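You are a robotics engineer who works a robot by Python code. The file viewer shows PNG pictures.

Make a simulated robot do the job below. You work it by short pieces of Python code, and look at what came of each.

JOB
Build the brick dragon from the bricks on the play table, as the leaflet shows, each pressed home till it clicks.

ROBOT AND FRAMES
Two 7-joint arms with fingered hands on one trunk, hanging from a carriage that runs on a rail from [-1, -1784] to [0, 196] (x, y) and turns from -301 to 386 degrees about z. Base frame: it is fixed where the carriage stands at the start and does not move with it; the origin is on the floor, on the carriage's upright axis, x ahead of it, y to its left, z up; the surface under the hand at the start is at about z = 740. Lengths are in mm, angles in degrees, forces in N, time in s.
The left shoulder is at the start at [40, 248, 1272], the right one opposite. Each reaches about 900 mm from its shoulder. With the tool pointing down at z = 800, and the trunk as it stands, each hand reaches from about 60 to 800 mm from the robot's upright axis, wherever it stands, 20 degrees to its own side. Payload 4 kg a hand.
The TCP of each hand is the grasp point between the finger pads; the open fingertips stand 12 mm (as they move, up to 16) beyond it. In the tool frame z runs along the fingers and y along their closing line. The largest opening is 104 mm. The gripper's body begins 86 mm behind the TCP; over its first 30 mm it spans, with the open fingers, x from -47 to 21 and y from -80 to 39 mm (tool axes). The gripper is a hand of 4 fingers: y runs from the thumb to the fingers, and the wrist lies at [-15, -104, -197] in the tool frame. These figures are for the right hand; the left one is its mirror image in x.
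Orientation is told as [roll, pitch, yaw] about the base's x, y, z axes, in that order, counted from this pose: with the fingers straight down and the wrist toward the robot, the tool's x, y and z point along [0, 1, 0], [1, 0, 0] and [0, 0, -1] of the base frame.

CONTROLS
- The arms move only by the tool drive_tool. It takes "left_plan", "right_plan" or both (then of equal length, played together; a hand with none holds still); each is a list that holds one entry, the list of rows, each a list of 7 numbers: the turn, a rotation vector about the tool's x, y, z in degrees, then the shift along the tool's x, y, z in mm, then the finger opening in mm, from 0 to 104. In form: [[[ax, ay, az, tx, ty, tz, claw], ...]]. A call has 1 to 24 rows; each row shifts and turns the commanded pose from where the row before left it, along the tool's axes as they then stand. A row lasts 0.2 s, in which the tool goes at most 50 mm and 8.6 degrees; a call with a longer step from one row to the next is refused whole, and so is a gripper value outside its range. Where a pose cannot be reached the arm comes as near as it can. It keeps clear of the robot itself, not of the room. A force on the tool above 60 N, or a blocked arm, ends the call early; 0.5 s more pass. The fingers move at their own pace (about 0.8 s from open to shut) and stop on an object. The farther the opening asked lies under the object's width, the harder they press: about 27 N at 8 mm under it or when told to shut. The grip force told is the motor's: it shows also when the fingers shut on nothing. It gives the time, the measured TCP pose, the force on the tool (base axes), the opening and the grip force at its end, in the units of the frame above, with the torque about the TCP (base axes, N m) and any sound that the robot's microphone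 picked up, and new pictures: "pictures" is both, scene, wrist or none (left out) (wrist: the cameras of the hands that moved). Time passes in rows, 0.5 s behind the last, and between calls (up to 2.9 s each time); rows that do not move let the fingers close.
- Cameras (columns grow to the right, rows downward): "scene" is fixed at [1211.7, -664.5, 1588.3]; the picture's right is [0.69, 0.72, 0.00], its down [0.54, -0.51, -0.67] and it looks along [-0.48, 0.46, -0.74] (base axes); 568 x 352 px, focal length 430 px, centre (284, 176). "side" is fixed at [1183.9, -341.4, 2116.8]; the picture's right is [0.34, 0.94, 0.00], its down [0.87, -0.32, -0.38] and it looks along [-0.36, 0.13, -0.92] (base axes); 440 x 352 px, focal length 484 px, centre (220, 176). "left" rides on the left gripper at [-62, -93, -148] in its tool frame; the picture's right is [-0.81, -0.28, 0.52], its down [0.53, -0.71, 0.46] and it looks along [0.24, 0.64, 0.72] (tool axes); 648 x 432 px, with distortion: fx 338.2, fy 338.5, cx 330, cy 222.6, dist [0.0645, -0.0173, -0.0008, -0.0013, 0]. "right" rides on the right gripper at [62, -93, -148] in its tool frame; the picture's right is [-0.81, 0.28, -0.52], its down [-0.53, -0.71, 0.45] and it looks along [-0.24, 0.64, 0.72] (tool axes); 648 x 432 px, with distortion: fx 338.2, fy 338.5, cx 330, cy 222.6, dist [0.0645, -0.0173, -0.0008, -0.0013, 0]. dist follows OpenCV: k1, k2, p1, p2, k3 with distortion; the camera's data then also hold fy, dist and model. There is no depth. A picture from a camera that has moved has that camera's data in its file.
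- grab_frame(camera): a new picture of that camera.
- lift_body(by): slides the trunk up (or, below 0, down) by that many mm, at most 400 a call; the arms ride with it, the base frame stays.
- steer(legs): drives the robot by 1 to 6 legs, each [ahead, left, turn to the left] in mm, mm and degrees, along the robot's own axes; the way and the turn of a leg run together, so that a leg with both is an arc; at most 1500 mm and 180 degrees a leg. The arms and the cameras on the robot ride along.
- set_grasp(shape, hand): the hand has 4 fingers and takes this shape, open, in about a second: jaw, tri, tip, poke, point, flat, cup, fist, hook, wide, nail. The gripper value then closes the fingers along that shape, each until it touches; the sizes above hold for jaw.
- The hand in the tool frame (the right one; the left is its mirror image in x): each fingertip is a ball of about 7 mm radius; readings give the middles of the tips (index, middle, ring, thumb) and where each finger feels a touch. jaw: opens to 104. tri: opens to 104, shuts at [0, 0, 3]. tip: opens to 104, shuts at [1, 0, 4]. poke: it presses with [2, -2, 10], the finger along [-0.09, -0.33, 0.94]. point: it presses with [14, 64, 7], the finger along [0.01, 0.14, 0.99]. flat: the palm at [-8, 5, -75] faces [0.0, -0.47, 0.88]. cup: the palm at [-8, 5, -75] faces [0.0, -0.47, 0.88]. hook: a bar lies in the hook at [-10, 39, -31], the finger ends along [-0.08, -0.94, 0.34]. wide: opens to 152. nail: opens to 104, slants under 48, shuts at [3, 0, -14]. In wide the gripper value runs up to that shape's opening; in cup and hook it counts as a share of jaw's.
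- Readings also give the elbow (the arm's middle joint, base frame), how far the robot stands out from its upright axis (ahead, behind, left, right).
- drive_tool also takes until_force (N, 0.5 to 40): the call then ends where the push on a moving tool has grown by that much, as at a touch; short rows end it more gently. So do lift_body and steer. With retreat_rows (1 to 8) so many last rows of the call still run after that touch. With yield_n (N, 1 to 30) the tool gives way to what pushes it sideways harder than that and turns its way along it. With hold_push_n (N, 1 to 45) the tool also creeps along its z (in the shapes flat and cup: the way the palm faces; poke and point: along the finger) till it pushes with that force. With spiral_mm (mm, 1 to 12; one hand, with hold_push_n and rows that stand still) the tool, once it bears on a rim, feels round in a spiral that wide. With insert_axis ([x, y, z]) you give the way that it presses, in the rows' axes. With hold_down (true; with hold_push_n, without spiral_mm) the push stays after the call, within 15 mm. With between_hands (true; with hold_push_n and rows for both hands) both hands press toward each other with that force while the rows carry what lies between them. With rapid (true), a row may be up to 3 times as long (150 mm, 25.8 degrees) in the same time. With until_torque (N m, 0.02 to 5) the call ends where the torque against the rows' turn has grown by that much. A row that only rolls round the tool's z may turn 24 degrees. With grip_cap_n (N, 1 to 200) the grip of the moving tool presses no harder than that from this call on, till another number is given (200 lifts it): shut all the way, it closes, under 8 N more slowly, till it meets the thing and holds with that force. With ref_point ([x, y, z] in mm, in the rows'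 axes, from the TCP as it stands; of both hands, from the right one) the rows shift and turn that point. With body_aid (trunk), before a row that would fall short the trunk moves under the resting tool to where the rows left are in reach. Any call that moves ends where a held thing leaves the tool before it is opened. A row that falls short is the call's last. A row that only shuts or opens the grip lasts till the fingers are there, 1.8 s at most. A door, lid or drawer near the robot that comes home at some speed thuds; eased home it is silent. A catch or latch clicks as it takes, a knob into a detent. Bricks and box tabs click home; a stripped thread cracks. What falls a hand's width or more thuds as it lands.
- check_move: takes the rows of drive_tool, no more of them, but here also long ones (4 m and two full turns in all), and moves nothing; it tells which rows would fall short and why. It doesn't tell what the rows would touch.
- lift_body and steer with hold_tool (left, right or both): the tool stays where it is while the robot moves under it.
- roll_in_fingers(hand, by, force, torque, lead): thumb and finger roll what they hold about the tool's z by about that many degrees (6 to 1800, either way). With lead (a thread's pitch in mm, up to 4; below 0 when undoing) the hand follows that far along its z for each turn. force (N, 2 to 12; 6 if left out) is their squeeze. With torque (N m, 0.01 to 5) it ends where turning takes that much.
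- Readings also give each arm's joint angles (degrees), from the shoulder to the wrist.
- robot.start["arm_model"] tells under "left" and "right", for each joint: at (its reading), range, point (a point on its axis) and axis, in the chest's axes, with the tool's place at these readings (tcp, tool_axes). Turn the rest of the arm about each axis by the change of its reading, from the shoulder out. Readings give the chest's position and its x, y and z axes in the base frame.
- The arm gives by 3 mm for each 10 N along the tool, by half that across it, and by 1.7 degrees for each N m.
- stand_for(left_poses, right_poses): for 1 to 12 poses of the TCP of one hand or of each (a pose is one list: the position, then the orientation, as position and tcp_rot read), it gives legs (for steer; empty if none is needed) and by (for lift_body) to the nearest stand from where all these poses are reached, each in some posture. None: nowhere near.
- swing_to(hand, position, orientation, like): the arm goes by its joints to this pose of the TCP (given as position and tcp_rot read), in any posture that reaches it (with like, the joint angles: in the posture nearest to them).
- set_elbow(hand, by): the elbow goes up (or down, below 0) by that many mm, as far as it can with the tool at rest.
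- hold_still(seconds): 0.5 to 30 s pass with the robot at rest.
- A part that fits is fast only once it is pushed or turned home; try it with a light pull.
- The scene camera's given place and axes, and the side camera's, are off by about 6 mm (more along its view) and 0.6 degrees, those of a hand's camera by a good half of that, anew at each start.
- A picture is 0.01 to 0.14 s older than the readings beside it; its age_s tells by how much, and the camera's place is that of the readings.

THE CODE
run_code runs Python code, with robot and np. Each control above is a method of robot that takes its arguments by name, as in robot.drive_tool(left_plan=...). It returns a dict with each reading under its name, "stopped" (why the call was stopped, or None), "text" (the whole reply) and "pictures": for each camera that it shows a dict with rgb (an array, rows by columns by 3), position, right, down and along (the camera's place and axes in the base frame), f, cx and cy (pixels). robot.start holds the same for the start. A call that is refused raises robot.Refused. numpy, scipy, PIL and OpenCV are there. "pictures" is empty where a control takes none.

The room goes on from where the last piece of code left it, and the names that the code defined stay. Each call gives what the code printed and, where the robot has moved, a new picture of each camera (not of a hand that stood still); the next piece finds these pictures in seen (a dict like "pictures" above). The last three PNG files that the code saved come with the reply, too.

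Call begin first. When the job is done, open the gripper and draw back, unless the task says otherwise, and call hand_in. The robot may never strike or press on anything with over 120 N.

Request:
begin()

```text
The code runs in /workdir/runs/start0.
clock: 0.0
left_position: [513.6, 65.1, 991.5]
left_tcp_rot: [0.0, -0.1, 0.0]
left_wrist_force: [-0.2, -0.1, 0.2]
left_moment: [0.02, -0.01, 0.03]
left_gripper_width: 103.7
left_gripper_force: 0.1
left_shape: jaw
left_fingertips: [[-6.0, 57.8, 3.2], [10.9, 58.8, 4.2], [28.4, 60.5, -0.8], [0.2, -59.1, 1.9]]
left_joint angles: [22.1, 4.4, -30.6, 115.3, -3.9, -100.3, 30.0]
left_elbow: [185.1, 258.7, 982.7]
right_position: [476.6, -334.3, 1039.4]
right_tcp_rot: [0.0, 0.1, 0.0]
right_wrist_force: [0.2, -0.1, -0.2]
right_moment: [0.02, -0.01, -0.01]
right_gripper_width: 103.6
right_gripper_force: 0.1
right_shape: jaw
right_fingertips: [[6.1, 57.4, 2.7], [-11.4, 59.0, 4.6], [-28.4, 58.9, 0.6], [-0.2, -59.7, 2.3]]
right_joint angles: [13.4, 73.8, -13.9, 128.7, 52.9, -72.1, 43.3]
right_elbow: [93.8, -555.3, 1184.3]
trunk travel left (down, up): [-394.0, 369.0]
robot x, y, heading: [-2.2, 0.6, 0.0]
stands out: [590.0, 94.0, 329.0, 637.0]
chest position: [0.0, 1.2, 1270.5]
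chest axes: [[1.0, 0.0, 0.0], [0.0, 1.0, 0.0], [0.0, 0.0, 1.0]]
at 0 s; pictures: scene, right, left, side
```

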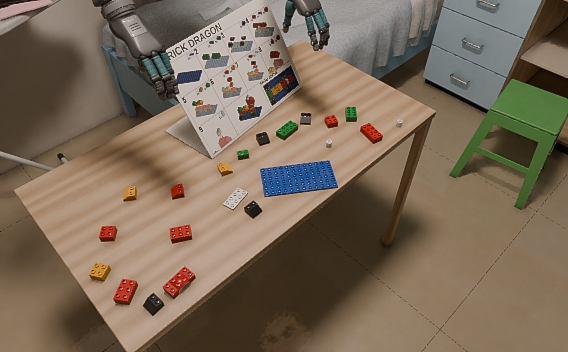

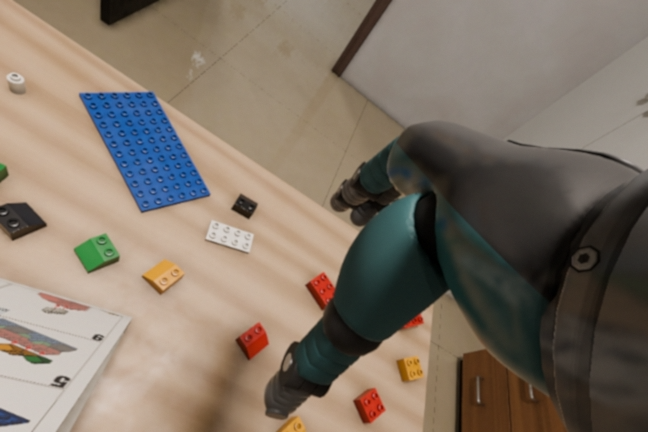

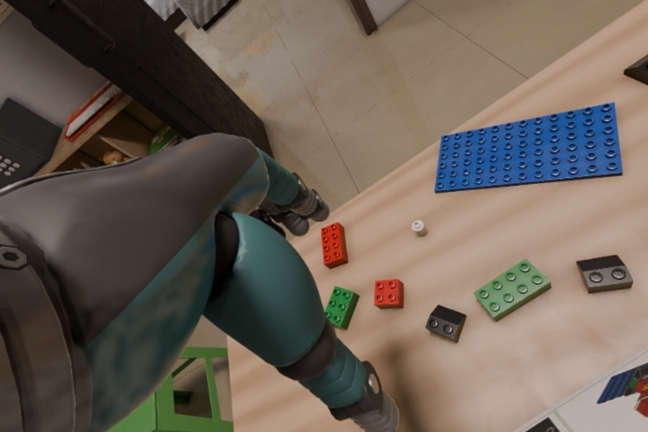

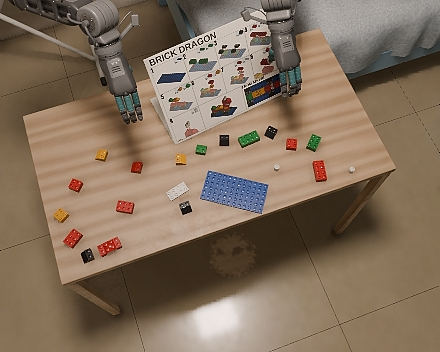

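```python
import numpy as np, cv2, time
from PIL import Image
s=robot.start
print(s.keys())
for k,v in s.items():
    if k not in('pictures','text'): print(k,v)
for k,v in s['pictures'].items():
    print(k,{a:b for a,b in v.items() if a!='rgb'})
def up(img,name,f=3,box=None):
    im=Image.fromarray(img)
    if box: im=im.crop(box)
    im=im.resize((int(im.width*f),int(im.height*f)),Image.BICUBIC); im.save(name)
up(s['pictures']['scene']['rgb'],'a.png',3)
up(s['pictures']['side']['rgb'],'b.png',3)
```

```text
dict_keys(['stopped', 'text', 'clock', 'left_position', 'left_tcp_rot', 'left_wrist_force', 'left_moment', 'left_gripper_width', 'left_gripper_force', 'left_shape', 'left_fingertips', 'left_joint angles', 'left_elbow', 'right_position', 'right_tcp_rot', 'right_wrist_force', 'right_moment', 'right_gripper_width', 'right_gripper_force', 'right_shape', 'right_fingertips', 'right_joint angles', 'right_elbow', 'trunk travel left (down, up)', 'robot x, y, heading', 'stands out', 'chest position', 'chest axes', 'pictures', 'arm_model'])
stopped None
clock 0.0
left_position [513.6, 65.1, 991.5]
left_tcp_rot [0.0, -0.1, 0.0]
left_wrist_force [-0.2, -0.1, 0.2]
left_moment [0.02, -0.01, 0.03]
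left_gripper_width 103.7
left_gripper_force 0.1
left_shape jaw
left_fingertips [[-6.0, 57.8, 3.2], [10.9, 58.8, 4.2], [28.4, 60.5, -0.8], [0.2, -59.1, 1.9]]
left_joint angles [22.1, 4.4, -30.6, 115.3, -3.9, -100.3, 30.0]
left_elbow [185.1, 258.7, 982.7]
right_position [476.6, -334.3, 1039.4]
right_tcp_rot [0.0, 0.1, 0.0]
right_wrist_force [0.2, -0.1, -0.2]
right_moment [0.02, -0.01, -0.01]
right_gripper_width 103.6
right_gripper_force 0.1
right_shape jaw
right_fingertips [[6.1, 57.4, 2.7], [-11.4, 59.0, 4.6], [-28.4, 58.9, 0.6], [-0.2, -59.7, 2.3]]
right_joint angles [13.4, 73.8, -13.9, 128.7, 52.9, -72.1, 43.3]
right_elbow [93.8, -555.3, 1184.3]
trunk travel left (down, up) [-394.0, 369.0]
robot x, y, heading [-2.2, 0.6, 0.0]
stands out [590.0, 94.0, 329.0, 637.0]
chest position [0.0, 1.2, 1270.5]
chest axes [[1.0, 0.0, 0.0], [0.0, 1.0, 0.0], [0.0, 0.0, 1.0]]
arm_model {'left': {'at': [22.1, 4.45, -30.56, 115.34, -3.86, -100.25, 29.96], 'range': [[-66.0, 170.0], [-23.0, 147.0], [-147.0, 147.0], [2.0, 144.0], [-164.0, 164.0], [-115.0, 115.0], [-172.0, 172.0]], 'point': [[40.0, 176.5, 0.0], [40.0, 248.3, 0.0], [76.5, 255.8, -89.9], [186.7, 257.8, -290.9], [272.4, 198.0, -239.1], [409.6, 80.6, -82.5], [442.6, 80.6, -126.4]], 'axis': [[0.0, -1.0, 0.0], [0.9265, 0.0, 0.3762], [-0.3751, -0.0775, 0.9237], [-0.446, -0.8585, -0.2532], [-0.5739, 0.4914, -0.6552], [-0.3987, -0.8664, -0.3005], [-0.6017, -0.0001, 0.7987]], 'slides': [False, False, False, False, False, False, False], 'tcp': [514.0, 65.6, -279.7], 'tool_axes': [[-0.0001, 1.0, 0.0001], [1.0, 0.0001, -0.0001], [-0.0001, 0.0001, -1.0]]}, 'right': {'at': [13.43, 73.81, -13.88, 128.71, 52.89, -72.08, 43.27], 'range': [[-66.0, 170.0], [-23.0, 147.0], [-147.0, 147.0], [2.0, 144.0], [-164.0, 164.0], [-115.0, 115.0], [-172.0,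 172.0]], 'point': [[40.0, -176.5, 0.0], [40.0, -248.3, 0.0], [46.3, -341.7, -26.4], [91.7, -557.8, -88.0], [195.5, -506.1, -75.2], [371.9, -350.1, -34.4], [405.0, -350.1, -78.4]], 'axis': [[0.0, -1.0, 0.0], [-0.9727, 0.0, -0.2322], [0.0648, -0.9603, -0.2713], [0.0168, -0.2707, 0.9625], [0.738, 0.6528, 0.1707], [0.5481, -0.7276, 0.4126], [0.6015, 0.0001, -0.7989]], 'slides': [False, False, False, False, False, False, False], 'tcp': [476.2, -335.1, -231.7], 'tool_axes': [[-0.0007, 1.0, -0.0004], [1.0, 0.0007, -0.0004], [-0.0004, -0.0004, -1.0]]}}
scene {'position': array([1211.7, -664.5, 1588.3]), 'right': array([0.6926, 0.7213, 0.    ]), 'down': array([ 0.5357, -0.5143, -0.6697]), 'along': array([-0.4831,  0.4638, -0.7426]), 'f': 430.4, 'cx': 284.0, 'cy': 176.0, 'age_s': 0.022}
right {'position': array([ 385. , -272.7, 1188.8]), 'right': array([ 0.2764, -0.8101,  0.517 ]), 'down': array([-0.7125, -0.5338, -0.4555]), 'along': array([ 0.645 , -0.2425, -0.7247]), 'f': 338.2, 'cx': 330.0, 'cy': 222.6, 'fy': 338.5, 'dist': array([ 0.0645, -0.0173, -0.0008, -0.0013,  0.    ]), 'model': 'radial', 'age_s': 0.044}
left {'position': array([ 420.6,    4. , 1139.2]), 'right': array([-0.275 , -0.8106, -0.5169]), 'down': array([-0.7135,  0.5326, -0.4554]), 'along': array([ 0.6445,  0.2435, -0.7248]), 'f': 338.2, 'cx': 330.0, 'cy': 222.6, 'fy': 338.5, 'dist': array([ 0.0645, -0.0173, -0.0008, -0.0013,  0.    ]), 'model': 'radial', 'age_s': 0.017}
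side {'position': array([1183.9, -341.4, 2116.8]), 'right': array([0.3408, 0.9401, 0.    ]), 'down': array([ 0.8688, -0.315 , -0.3821]), 'along': array([-0.3593,  0.1302, -0.9241]), 'f': 483.6, 'cx': 220.0, 'cy': 176.0, 'age_s': 0.026}
at 0 s; pictures: a.png, b.png
```

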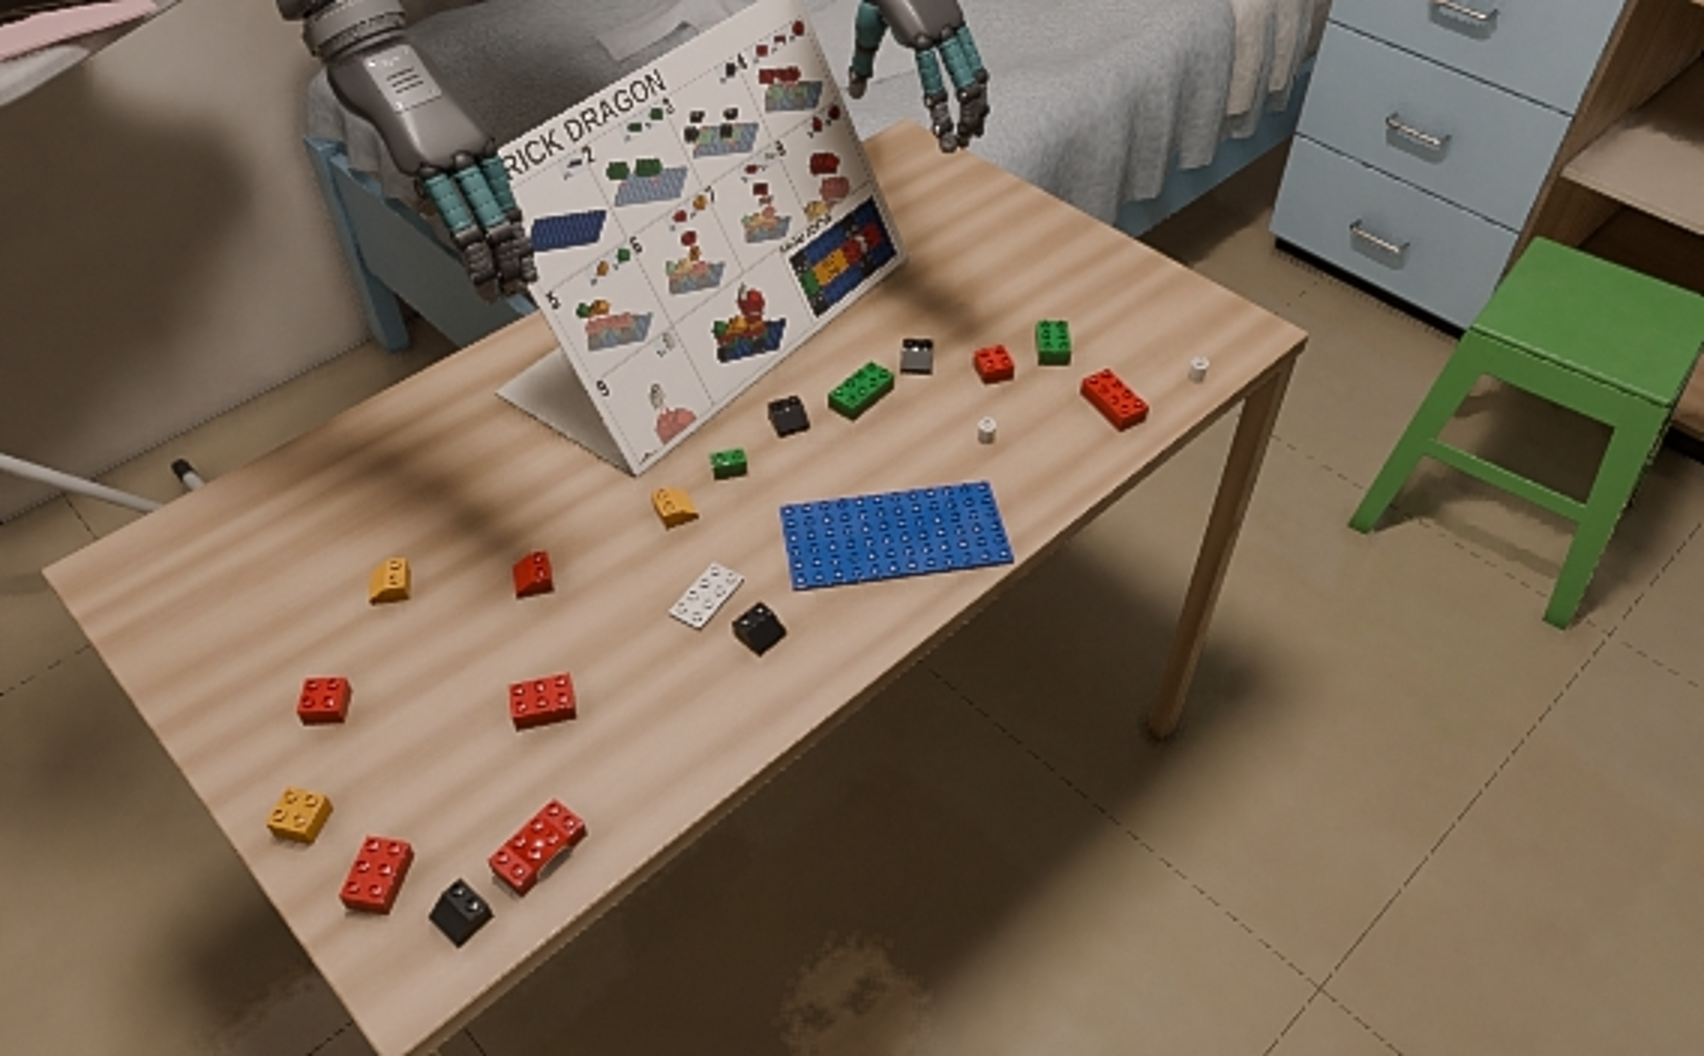

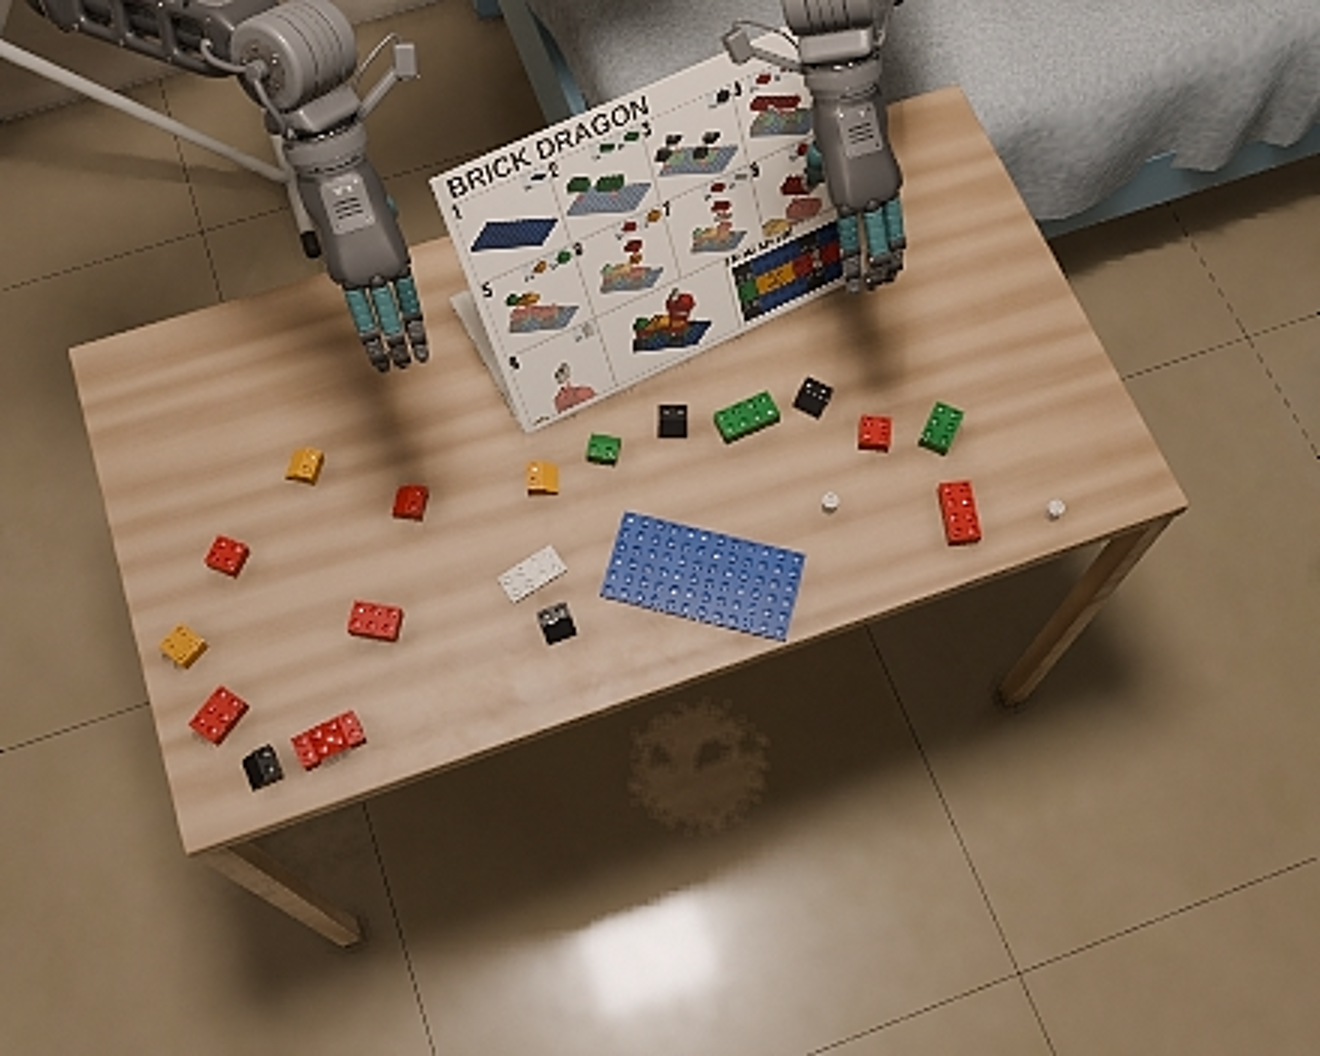

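```python
from scipy.spatial.transform import Rotation as Rot
np.set_printoptions(precision=2,suppress=True,linewidth=160)
R0=np.array([[0,1,0],[1,0,0],[0,0,-1.]]).T
def rpy2R(rpy): return Rot.from_euler('xyz',rpy,degrees=True).as_matrix()@R0
def R2rpy(R): return Rot.from_matrix(R@R0.T).as_euler('xyz',degrees=True)
def camK(c): return np.array([[c['f'],0,c['cx']],[0,c.get('fy',c['f']),c['cy']],[0,0,1.]])
def camR(c): return np.array([c['right'],c['down'],c['along']],float).T  # cam->base
def ray(c,uv):
    uv=np.array(uv,float).reshape(-1,1,2)
    n=cv2.undistortPoints(uv,camK(c),np.array(c.get('dist',np.zeros(5)),float)).reshape(-1,2)
    d=np.c_[n,np.ones(len(n))]@camR(c).T
    return d/np.linalg.norm(d,axis=1,keepdims=True)
def onz(c,uv,z):
    d=ray(c,uv);p=np.array(c['position'],float)
    r=p+d*((z-p[2])/d[:,2:3]); return r[0] if len(r)==1 else r
def proj(c,P):
    P=np.array(P,float).reshape(-1,3); q=(P-np.array(c['position']))@camR(c)
    uv,_=cv2.projectPoints(q,np.zeros(3),np.zeros(3),camK(c),np.array(c.get('dist',np.zeros(5)),float))
    return uv.reshape(-1,2)
def tri(obs):
    A=np.zeros((3,3));b=np.zeros(3)
    for c,uv in obs:
        d=ray(c,uv)[0];M=np.eye(3)-np.outer(d,d);A+=M;b+=M@np.array(c['position'])
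    return np.linalg.solve(A,b)
P0=s['pictures'];sc=P0['scene'];sd=P0['side']
for n,a,b in [('tbl FL',(1306,337),(1187,507)),('tbl BL',(912,120),(958,86)),('tbl BR',(44,572),(69,350)),('leaf bl',(637,474),(528,431)),('plate1',(780,505),(627,512)),('plate2',(988,481),(805,552)),('plate3',(1013,563),(785,640)),('plate4',(793,590),(600,594))]:
    a=np.array(a)/3;b=np.array(b)/3
    print(n,tri([(sc,a),(sd,b)]),onz(sc,a,740),onz(sd,b,740))
print('leaf top', onz(sd,np.array((430,180))/3,900),onz(sd,np.array((430,180))/3,950),onz(sd,np.array((430,180))/3,1000))
print('leaf br',onz(sc,np.array((907,262))/3,740),'back',onz(sc,np.array((497,394))/3,740))
for n,b in dict(ys1=(305,466),rs=(410,502),r22a=(227,555),y22=(183,646),r23a=(219,715),k1=(262,767),arch=(329,740),r23b=(375,620),w=(532,574),k2=(557,622),ys2=(542,478),gs=(603,449),k3=(672,420),g24=(746,416),k4=(812,397),r22b=(875,433),g23=(941,428),r24=(959,512),w1=(829,502),w2=(1055,509)).items():
    print(n,onz(sd,np.array(b)/3,755))
```

```text
tbl FL [808.6  361.2  757.63] [791.44 381.47 740.  ] [812.06 372.43 740.  ]
tbl BL [253.72 359.02 765.13] [220.89 389.64 740.  ] [239.57 373.29 740.  ]
tbl BR [ 259.06 -669.33  775.97] [ 216.18 -670.15  740.  ] [ 234.79 -677.45  740.  ]
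leaf bl [ 509.45 -246.16  774.19] [ 474.71 -230.96  740.  ] [ 496.85 -240.69  740.  ]
plate1 [ 629.07 -181.49  777.35] [ 594.91 -162.09  740.  ] [ 620.19 -173.33  740.  ]
plate2 [728.41 -26.87 770.45] [704.24  -4.86 740.  ] [723.89 -17.41 740.  ]
plate3 [805.15 -79.11 765.92] [785.5  -62.58 740.  ] [804.37 -71.58 740.  ]
plate4 [ 701.7  -234.18  771.55] [ 676.26 -219.8   740.  ] [ 695.66 -228.81  740.  ]
leaf top [ 275.11 -258.49  900.  ] [ 312.46 -261.9   950.  ] [ 349.8 -265.3 1000. ]
leaf br [420.47 177.96 740.  ] back [ 292.8  -262.64  740.  ]
ys1 [ 464.09 -470.97  755.  ]
rs [ 540.16 -380.23  755.  ]
r22a [ 533.36 -569.89  755.  ]
y22 [ 612.64 -632.97  755.  ]
r23a [ 692.95 -615.85  755.  ]
k1 [ 756.66 -589.18  755.  ]
arch [ 752.96 -522.49  755.  ]
r23b [ 650.92 -448.31  755.  ]
w [ 657.6  -287.19  755.  ]
k2 [ 714.3  -279.62  755.  ]
ys2 [ 560.56 -244.84  755.  ]
gs [ 550.71 -174.94  755.  ]
k3 [543.55 -95.96 755.  ]
g24 [565.61 -21.36 755.  ]
k4 [568.45  52.23 755.  ]
r22b [630.01  98.07 755.  ]
g23 [648.17 165.23 755.  ]
r24 [741.79 143.32 755.  ]
w1 [686.29  22.87 755.  ]
w2 [772.16 236.87 755.  ]
at 0 s; pictures: none, as the robot has not moved
```

```python
AM=s['arm_model']
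def fk(h,q):
    m=AM[h];R=np.eye(3);t=np.zeros(3);pts=[];axs=[]
    for i in range(7):
        p=np.array(m['point'][i]);a=np.array(m['axis'][i]);a=a/np.linalg.norm(a)
        pts.append(R@p+t);axs.append(R@a)
        Ri=Rot.from_rotvec(a*np.radians(q[i]-m['at'][i])).as_matrix()
        t=t+R@(p-Ri@p);R=R@Ri
    return R@np.array(m['tcp'])+t, R@np.array(m['tool_axes']).T, np.array(pts), np.array(axs)
ST=dict(s)
LOG=[]
def upd(r):
    global ST
    ST={**ST,**r}; return r
def pose(h): return np.array(ST[h+'_position'],float), rpy2R(ST[h+'_tcp_rot'])
def chest(): return np.array(ST['chest position'],float), np.array(ST['chest axes'],float).T
r=upd(robot.lift_body(by=180))
print(r['text'])
for h in('left','right'):
    p,R,pts,_=fk(h,ST[h+'_joint angles']);c,C=chest();print(C@p+c,R2rpy(C@R),pts@C.T+c)
```

```text
clock: 2.8
left_position: [514.0, 65.2, 1170.6]
left_tcp_rot: [0.0, -0.1, 0.0]
left_wrist_force: [-0.4, 0.8, 1.3]
left_moment: [-0.01, -0.01, 0.03]
left_gripper_width: 103.7
left_gripper_force: 0.1
left_shape: jaw
left_fingertips: [[-6.0, 57.8, 3.2], [10.9, 58.8, 4.2], [28.4, 60.5, -0.8], [0.2, -59.1, 1.9]]
left_joint angles: [22.1, 4.5, -30.6, 115.3, -3.8, -100.2, 30.0]
left_elbow: [188.0, 257.8, 1159.1]
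right_position: [476.8, -335.4, 1219.6]
right_tcp_rot: [0.0, 0.1, 0.0]
right_wrist_force: [0.1, 0.1, -0.5]
right_moment: [0.0, 0.0, -0.01]
right_gripper_width: 103.6
right_gripper_force: 0.0
right_shape: jaw
right_fingertips: [[6.1, 57.4, 2.7], [-11.4, 59.0, 4.6], [-28.4, 58.9, 0.6], [-0.2, -59.7, 2.3]]
right_joint angles: [13.4, 73.9, -13.9, 128.7, 52.9, -72.0, 43.3]
right_elbow: [92.1, -556.3, 1363.6]
trunk travel left (down, up): [-574.0, 189.0]
robot x, y, heading: [-2.2, 0.6, 0.0]
stands out: [590.0, 94.0, 329.0, 637.0]
chest position: [-0.0, 0.3, 1451.5]
chest axes: [[1.0, 0.0, 0.0], [0.0, 1.0, 0.0], [0.0, 0.0, 1.0]]
[ 514.01   65.79 1171.37] [ 0.01  0.03 -0.02] [[  40.    176.8  1451.5 ]
 [  40.    248.6  1451.5 ]
 [  76.5   256.18 1361.61]
 [ 186.69  258.36 1160.6 ]
 [ 272.41  198.48 1212.26]
 [ 409.7    80.85 1368.61]
 [ 442.68   80.83 1324.7 ]]
[ 476.18 -335.08 1219.65] [-0.04  0.02  0.03] [[  40.   -176.2  1451.5 ]
 [  40.   -248.   1451.5 ]
 [  46.25 -341.44 1425.24]
 [  91.54 -557.65 1363.94]
 [ 195.38 -505.98 1376.56]
 [ 371.88 -349.99 1416.96]
 [ 404.98 -350.01 1372.96]]
at 3 s; pictures: scene, right, left, side
```

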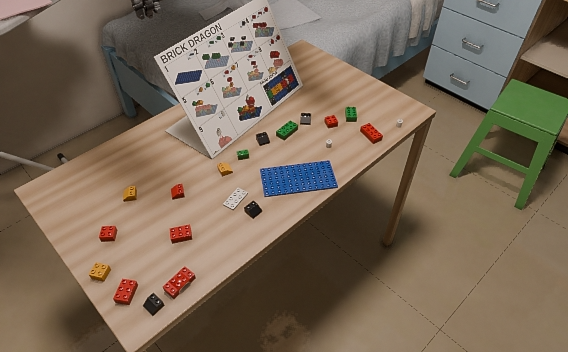

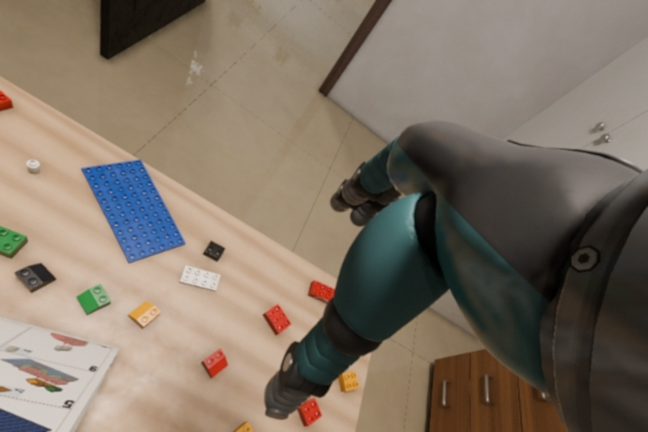

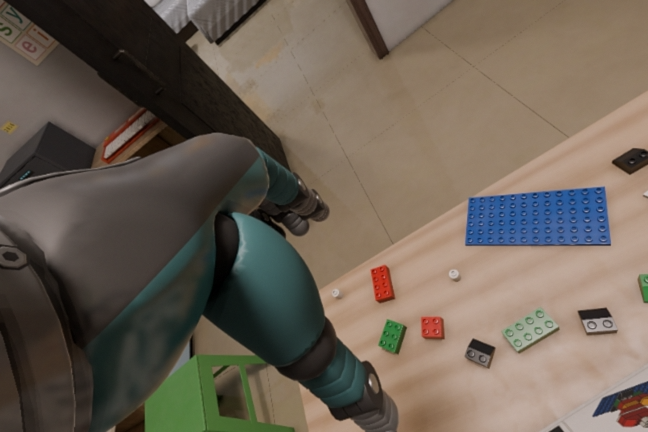

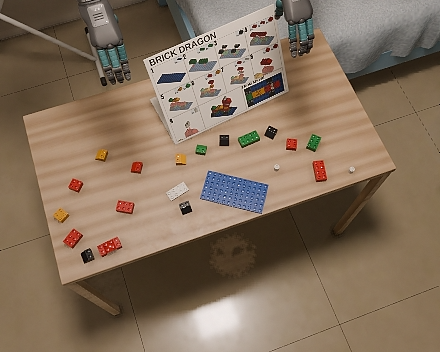

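```python
P1=dict(seen)
up(seen['scene']['rgb'],'a.png',8,(145,0,315,165))
up(seen['side']['rgb'],'b.png',8,(135,0,305,155))
```

```text
at 3 s; pictures: a.png, b.png
```

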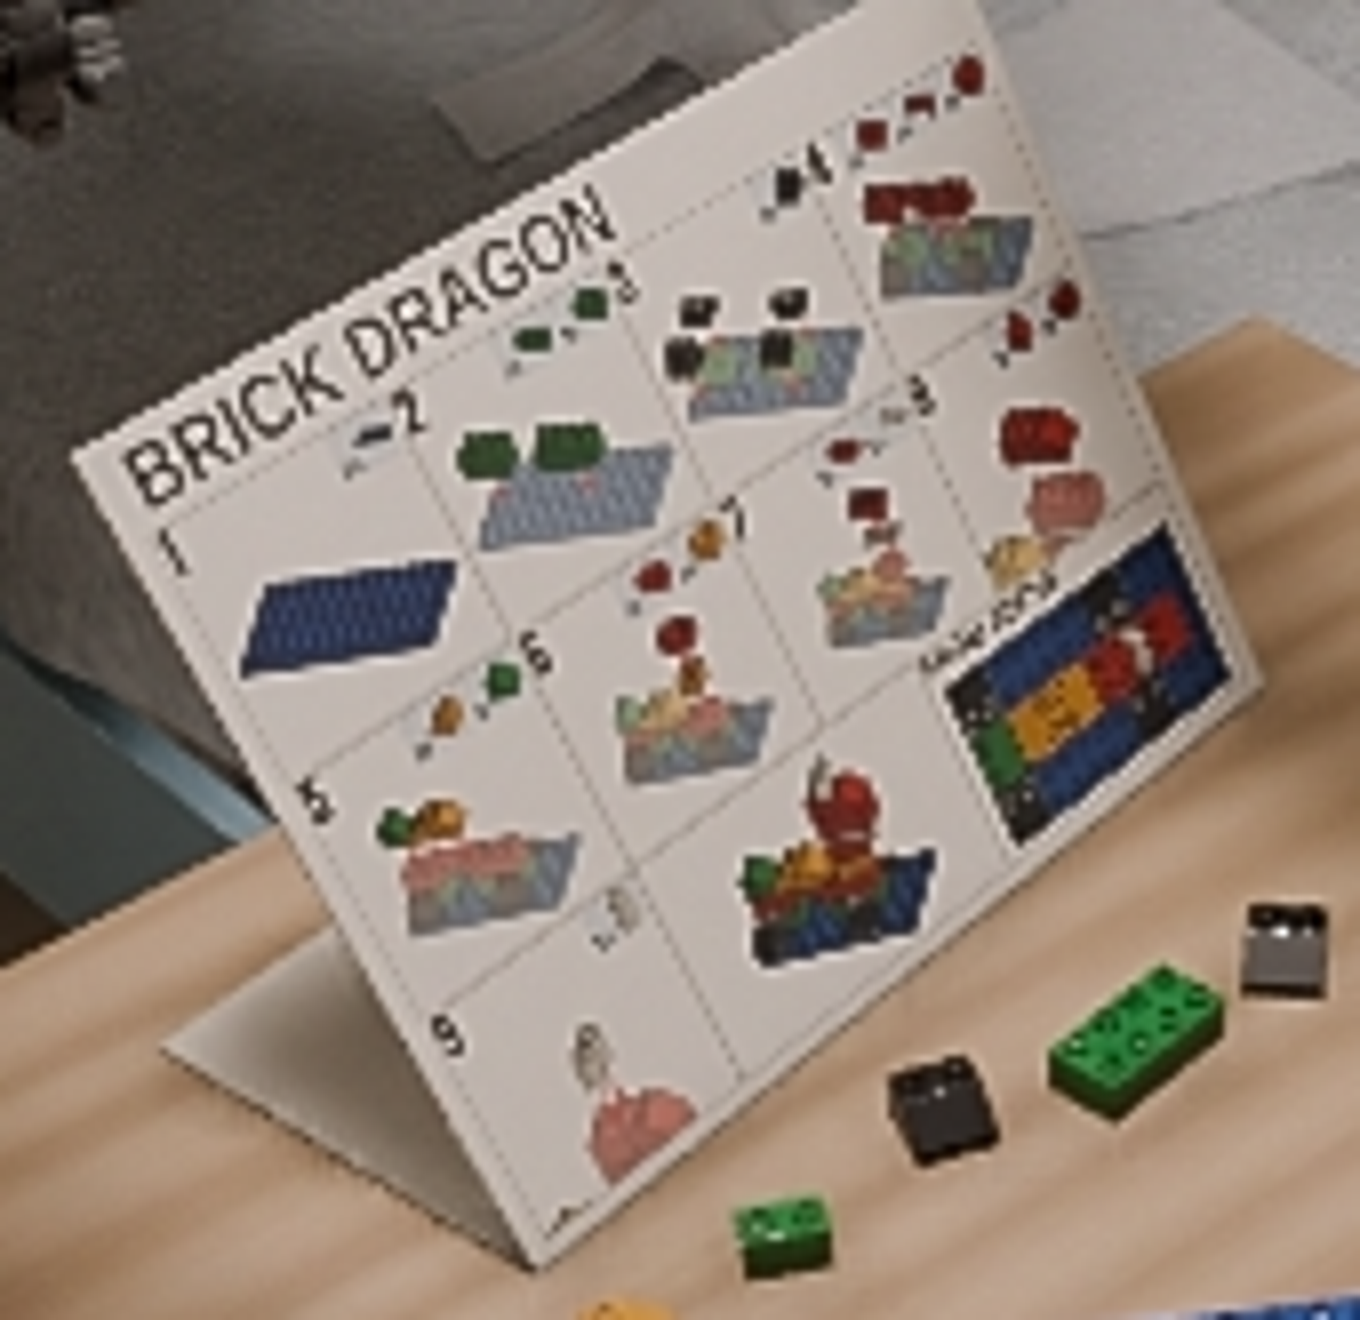

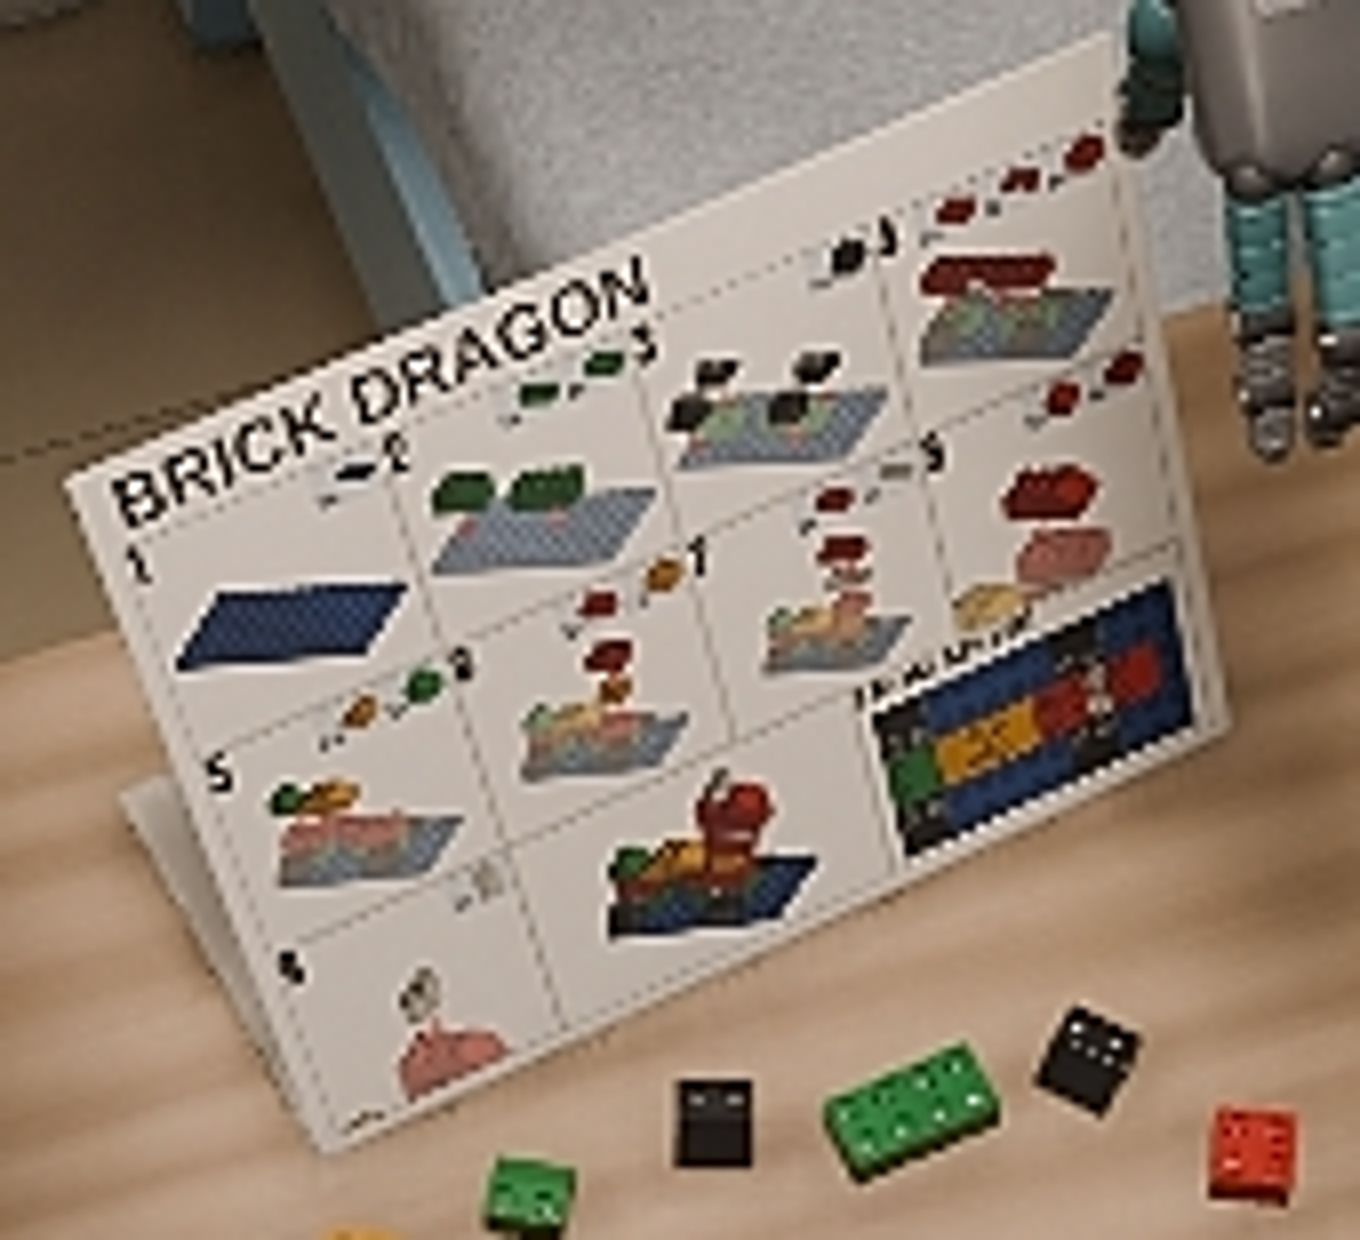

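```python
def A(p): return np.array(p)/8+(145,0)
def B(p): return np.array(p)/8+(135,0)
for n,a,b in [('TL',(70,455),(62,482)),('BL',(535,1272),(328,1152)),('BR',(1265,690),(1230,730)),('back',(160,1048),(118,795))]:
    print(n,tri([(sc,A(a)),(sd,B(b))]),onz(sc,A(a),740),onz(sd,B(b),740))
print('BL hand',tri([(P0['right'],(130,318)),(P1['right'],(118,349))]),onz(P0['right'],(130,318),740))
for a,b in [((80,94),(82,168)),((153,92),(141,160)),((210,194),(185,243)),((141,211),(129,262))]:
    print('R',tri([(P0['right'],a),(P1['right'],b)]),onz(P0['right'],a,745))
for a,b in [((441,136),(468,198)),((615,102),(605,187)),((622,174),(611,244)),((435,192),(466,245))]:
    print('L',tri([(P0['left'],a),(P1['left'],b)]),onz(P0['left'],a,745))
print(tri([(P0['right'],(80,94)),(P0['left'],(435,192))]),tri([(P0['right'],(210,194)),(P0['left'],(615,102))]))
```

```text
TL [ 365.88 -271.06 1025.19] [-68.52 -74.05 740.  ] [ 155.92 -249.75  740.  ]
BL [ 507.54 -246.43  769.  ] [ 476.91 -234.23  740.  ] [ 497.97 -241.05  740.  ]
BR [449.09 158.76 766.73] [418.15 184.01 740.  ] [440.02 171.08 740.  ]
back [ 329.39 -276.33  772.12] [ 290.22 -263.24  740.  ] [ 312.65 -271.97  740.  ]
BL hand [ 497.35 -243.57  744.14] [ 498.1  -242.34  740.  ]
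R [726.68 -19.1  743.53] [724.66 -18.83 745.  ]
R [799.22 -75.35 751.24] [804.29 -70.95 745.  ]
R [ 696.85 -229.22  743.29] [ 695.47 -228.32  745.  ]
R [ 618.08 -175.68  742.84] [ 616.28 -174.74  745.  ]
L [792.17 -73.51 746.64] [793.57 -74.54 745.  ]
L [ 682.05 -230.43  750.98] [ 685.87 -234.28  745.  ]
L [ 609.24 -182.17  737.51] [ 605.72 -178.7   745.  ]
L [713.26 -21.66 743.35] [712.04 -21.53 745.  ]
[716.52 -21.74 747.39] [ 683.52 -229.46  755.37]
at 3 s; pictures: none, as the robot has not moved
```

```python
from scipy.optimize import least_squares
LBL=np.array([497,-242,742.]);LBR=np.array([440,171,742.])
LU=(LBR-LBL)/np.linalg.norm(LBR-LBL); _n=np.array([LU[1],-LU[0],0]); LV=-_n*0.5+np.array([0,0,0.866]); LN=np.cross(LU,LV)
print(LU,LV,LN,LBL+297*LV)
def rod(a,th):
    K=np.array([[0,-a[2],a[1]],[a[2],0,-a[0]],[-a[1],a[0],0]]);return np.eye(3)+np.sin(th)*K+(1-np.cos(th))*K@K
_M={h:dict(P=np.array(AM[h]['point']),A=np.array(AM[h]['axis'])/np.linalg.norm(AM[h]['axis'],axis=1,keepdims=True),at=np.array(AM[h]['at']),rg=np.array(AM[h]['range']),tcp=np.array(AM[h]['tcp']),T=np.array(AM[h]['tool_axes']).T) for h in('left','right')}
def fk(h,q,ch=None):
    m=_M[h];c,C=ch if ch is not None else chest();R=C.copy();t=c.copy();pts=np.zeros((7,3));axs=np.zeros((7,3))
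    for i in range(7):
        p=m['P'][i];a=m['A'][i];pts[i]=R@p+t;axs[i]=R@a
        Ri=rod(a,np.radians(q[i]-m['at'][i]));t=t+R@(p-Ri@p);R=R@Ri
    return R@m['tcp']+t,R@m['T'],pts,axs
def mkch(y,hd,z): return np.array([0,y,z],float),rod([0,0,1],np.radians(hd))
def dleaf(P):
    q=P-LBL;u=np.clip(q@LU,0,420);v=np.clip(q@LV,0,300)
    return np.linalg.norm(q-u[:,None]*LU-v[:,None]*LV,axis=1)
HANDS=np.array([[0,60,0,12],[0,-60,0,12],[-28,60,0,12],[-12,55,-50,35],[0,-50,-50,22],[-12,-10,-100,48],[-12,-55,-135,45],[62,-93,-148,25]],float)
def spheres(h,p,R,pts):
    H=HANDS.copy()
    if h=='left':H[:,0]*=-1
    S=[np.c_[H[:,:3]@R.T+p,H[:,3]]]
    for a,b,r in((pts[1],pts[3],60),(pts[3],pts[5],52)):
        t=np.linspace(0,1,8)[:,None];S.append(np.c_[a+(b-a)*t,np.full(8,r)])
    return np.vstack(S)
def clear(h,q,ch=None):
    p,R,pts,_=fk(h,q,ch);S=spheres(h,p,R,pts)
    return (dleaf(S[:,:3])-S[:,3]).min(),(S[3:,2]-S[3:,3]-740).min()
def margin(h,q):
    rg=_M[h]['rg'];return np.minimum(q-rg[:,0],rg[:,1]-q).min()
def ik(h,p,R,q0,ch=None,w=0.02):
    ch=ch if ch is not None else chest();rg=_M[h]['rg'];q0=np.clip(np.array(q0,float),rg[:,0]+1,rg[:,1]-1)
    def f(q):
        a,B,_,_=fk(h,q,ch);return np.r_[a-p,Rot.from_matrix(B@R.T).as_rotvec()*200,w*(q-q0)]
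    def J(q):
        a,B,pts,ax=fk(h,q,ch);return np.vstack([np.cross(ax,a-pts).T*np.pi/180,ax.T*200*np.pi/180,w*np.eye(7)])
    o=least_squares(f,q0,J,bounds=(rg[:,0],rg[:,1]),max_nfev=60)
    return o.x,np.linalg.norm(o.fun[:6])
CAMT={}
for h in('left','right'):
    p=np.array(s[h+'_position']);R=rpy2R(s[h+'_tcp_rot']);c=P0[h]
    CAMT[h]=(R.T@(c['position']-p),R.T@camR(c));print(h,CAMT[h])
def viewopt(h,tgt,d,ch,q0,pix=(200,200),nrm=None,wd=60):
    nrm=LN if nrm is None else nrm
    rg=_M[h]['rg'];ct,cR=CAMT[h];rd=np.array([(pix[0]-330)/338,(pix[1]-222)/338,1]);rd/=np.linalg.norm(rd)
    def f(q):
        p,R,pts,_=fk(h,q,ch);cp=p+R@ct;v=R@cR@rd;S=spheres(h,p,R,pts)
        m=np.minimum(q-rg[:,0],rg[:,1]-q)
        return np.r_[cp+v*d-tgt,wd*(v+nrm),3*np.minimum(dleaf(S[:,:3])-S[:,3]-45,0),3*np.minimum(S[:,2]-S[:,3]-800,0),2*np.minimum(m-12,0),0.01*(q-q0)]
    o=least_squares(f,np.array(q0,float),max_nfev=60)
    p,R,pts,_=fk(h,o.x,ch);v=R@cR@rd
    return o.x,o.cost,np.degrees(np.arccos(-v@nrm))
t0=time.time()
for y,hd,z in[(0,0,1300),(-200,30,1350),(-300,45,1350),(-300,60,1400)]:
    ch=mkch(y,hd,z)
    for u,v in[(60,220),(360,220),(60,60),(360,60)]:
        best=None
        for q0 in([50,60,-20,60,0,-80,0],[60,70,0,60,90,80,0],[40,80,-20,70,-60,-80,-90],[40,80,-20,70,60,-80,90]):
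            o=viewopt('right',LBL+u*LU+v*LV,210,ch,q0)
            if best is None or o[1]<best[1]:best=o
        print((y,hd,z),(u,v),best[0].round(),round(best[1]),round(best[2]))
print(time.time()-t0)
```

```text
[-0.14  0.99  0.  ] [-0.5  -0.07  0.87] [0.86 0.12 0.5 ] [ 349.89 -262.3   999.2 ]
left (array([ -61.1 ,  -92.74, -147.86]), array([[-0.81,  0.53,  0.24],
       [-0.28, -0.71,  0.64],
       [ 0.52,  0.45,  0.73]]))
right (array([  61.6 ,  -91.86, -149.24]), array([[-0.81, -0.53, -0.24],
       [ 0.28, -0.71,  0.65],
       [-0.52,  0.46,  0.72]]))
(0, 0, 1300) (60, 220) [  97.   23. -136.   69.  122. -105.   40.] 243 12
(0, 0, 1300) (360, 220) [  70.  -12.  -90.   39.   94. -103.   -1.] 360 22
(0, 0, 1300) (60, 60) [  69.    7. -111.   23.   93. -105.   28.] 350 19
(0, 0, 1300) (360, 60) [ 65. -15. -90.  27.  77. -98.  37.] 914 33
(-200, 30, 1350) (60, 220) [ 41.  33. -53.  64. -61. 103.  74.] 347 20
(-200, 30, 1350) (360, 220) [ 66. -11. -80.  15.  94. -91.  -7.] 366 23
(-200, 30, 1350) (60, 60) [  66.   18. -135.   28.  135. -103.   48.] 226 11
(-200, 30, 1350) (360, 60) [ 58. -11. -44.  13.  44. -91.  43.] 1086 34
(-300, 45, 1350) (60, 220) [  24.   39.  -29.   82.   77. -102.  -15.] 346 20
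(-300, 45, 1350) (360, 220) [ 63.  -6. -38.  14.  57. -92.  -0.] 392 24
(-300, 45, 1350) (60, 60) [  65.   25. -135.   30.  144. -103.   54.] 215 11
(-300, 45, 1350) (360, 60) [ 57.  -6. -11.  13.  20. -90.  46.] 1242 34
(-300, 60, 1400) (60, 220) [-55. 100.  -0. 108. 134. -62.  74.] 340 12
(-300, 60, 1400) (360, 220) [ 56.   1.  27.  14.  12. -87. -46.] 346 20
(-300, 60, 1400) (60, 60) [  46.   42.  -98.   32.  122. -103.   56.] 212 11
(-300, 60, 1400) (360, 60) [ 53.   9. -40.  14.  52. -89.  50.] 847 33
16.90606141090393
at 3 s; pictures: none, as the robot has not moved
```

```python
GW={'left':104,'right':104}
def brief(r,h):
    print(f"[{r['clock']}] {h} p={r[h+'_position']} rot={r[h+'_tcp_rot']} F={r[h+'_wrist_force']} M={r[h+'_moment']} w={r[h+'_gripper_width']} gf={r[h+'_gripper_force']} stop={r['stopped']}",*[f'{k}={v}' for k,v in r.items() if k not in s and k not in('text',)])
def rows_to(p0,Ra,p1,Rb,g,step=40,astep=7,n=None):
    rv=Rot.from_matrix(Ra.T@Rb).as_rotvec();ang=np.degrees(np.linalg.norm(rv));d=np.array(p1,float)-p0
    if n is None:n=max(1,int(np.ceil(max(np.linalg.norm(d)/step,ang/astep))))
    rows=[];R=Ra.copy();dR=Rot.from_rotvec(rv/n).as_matrix()
    for i in range(n):
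        rows.append([*np.degrees(rv/n),*(R.T@d/n),g]);R=R@dR
    return [[float(x) for x in r] for r in rows]
def drive(h,rows,**k):
    r=upd(robot.drive_tool(**{h+'_plan':[rows]},**k));GW[h]=rows[-1][6];LOG.append(r['text']);return r
def goto(h,p=None,R=None,g=None,step=40,astep=7,v=True,**k):
    p0,Ra=pose(h);p=p0 if p is None else np.array(p,float)
    R=Ra if R is None else (rpy2R(R) if np.ndim(R)==1 else R);g=GW[h] if g is None else g
    rows=rows_to(p0,Ra,p,R,g,step,astep)
    for i in range(0,len(rows),24):
        r=drive(h,rows[i:i+24],**k)
        if r['stopped']:break
    if v or r['stopped']:brief(r,h)
    return r
def Q(h): return np.array(ST[h+'_joint angles'],float)
r=goto('left',[430,430,1250],[0,0,0]);print(r['text'])
ims=[]
for sh in('flat','fist','tip','tri'):
    r=upd(robot.set_grasp(shape=sh,hand='right'));print(sh,r['right_fingertips'],r['right_gripper_width'])
    g=robot.grab_frame(camera='right');ims.append(g['pictures']['right']['rgb'])
Image.fromarray(np.vstack([np.hstack(ims[:2]),np.hstack(ims[2:])])).save('a.png')
```

```text
[5.2] left p=[431.1, 428.7, 1251.7] rot=[-0.1, -0.2, -0.1] F=[-0.3, -0.4, 0.5] M=[0.01, 0.03, 0.05] w=103.7 gf=0.0 stop=None left joints allow a turn about the tool's z of=[200.0, -70.0]
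clock: 5.2
left_position: [431.1, 428.7, 1251.7]
left_tcp_rot: [-0.1, -0.2, -0.1]
left_wrist_force: [-0.3, -0.4, 0.5]
left_moment: [0.01, 0.03, 0.05]
left_gripper_width: 103.7
left_gripper_force: 0.0
left_shape: jaw
left_fingertips: [[-6.0, 57.8, 3.2], [10.9, 58.8, 4.2], [28.4, 60.5, -0.8], [0.2, -59.1, 1.9]]
left_joint angles: [2.2, 36.0, 27.7, 129.0, 45.1, -101.4, 4.6]
left_elbow: [75.6, 450.8, 1198.1]
right_position: [477.8, -336.2, 1219.8]
right_tcp_rot: [0.0, 0.1, 0.0]
right_wrist_force: [0.3, 0.3, -0.1]
right_moment: [0.0, -0.03, 0.02]
right_gripper_width: 103.6
right_gripper_force: 0.0
right_shape: jaw
right_fingertips: [[6.1, 57.4, 2.7], [-11.4, 59.0, 4.6], [-28.4, 58.9, 0.6], [-0.2, -59.7, 2.3]]
right_joint angles: [13.4, 73.9, -13.9, 128.7, 52.9, -72.0, 43.3]
right_elbow: [90.3, -557.1, 1366.9]
left joints allow a turn about the tool's z of: [200.0, -70.0]
trunk travel left (down, up): [-574.0, 189.0]
robot x, y, heading: [-2.2, 0.6, 0.0]
stands out: [552.0, 94.0, 526.0, 637.0]
chest position: [1.2, -0.5, 1451.8]
chest axes: [[1.0, 0.0, 0.0], [0.0, 1.0, -0.0001], [0.0, 0.0001, 1.0]]
flat [[10.8, 92.3, -19.8], [-9.6, 104.6, -15.6], [-32.3, 94.0, -20.5], [48.5, 51.4, -44.4]] 0.1
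fist [[5.3, -5.8, -55.9], [-10.4, -6.9, -54.3], [-25.2, -10.6, -57.0], [20.8, 20.3, -19.2]] 0.1
tip [[2.2, 55.9, 3.3], [-9.3, -4.0, -48.3], [-25.2, -6.8, -55.3], [2.6, -55.9, 3.5]] 92.6
tri [[7.7, 55.4, 3.8], [-8.8, 52.2, 3.9], [-25.2, -6.8, -55.3], [-0.3, -59.4, 1.7]] 99.6
at 9 s; pictures: scene, right, left, side, a.png
```

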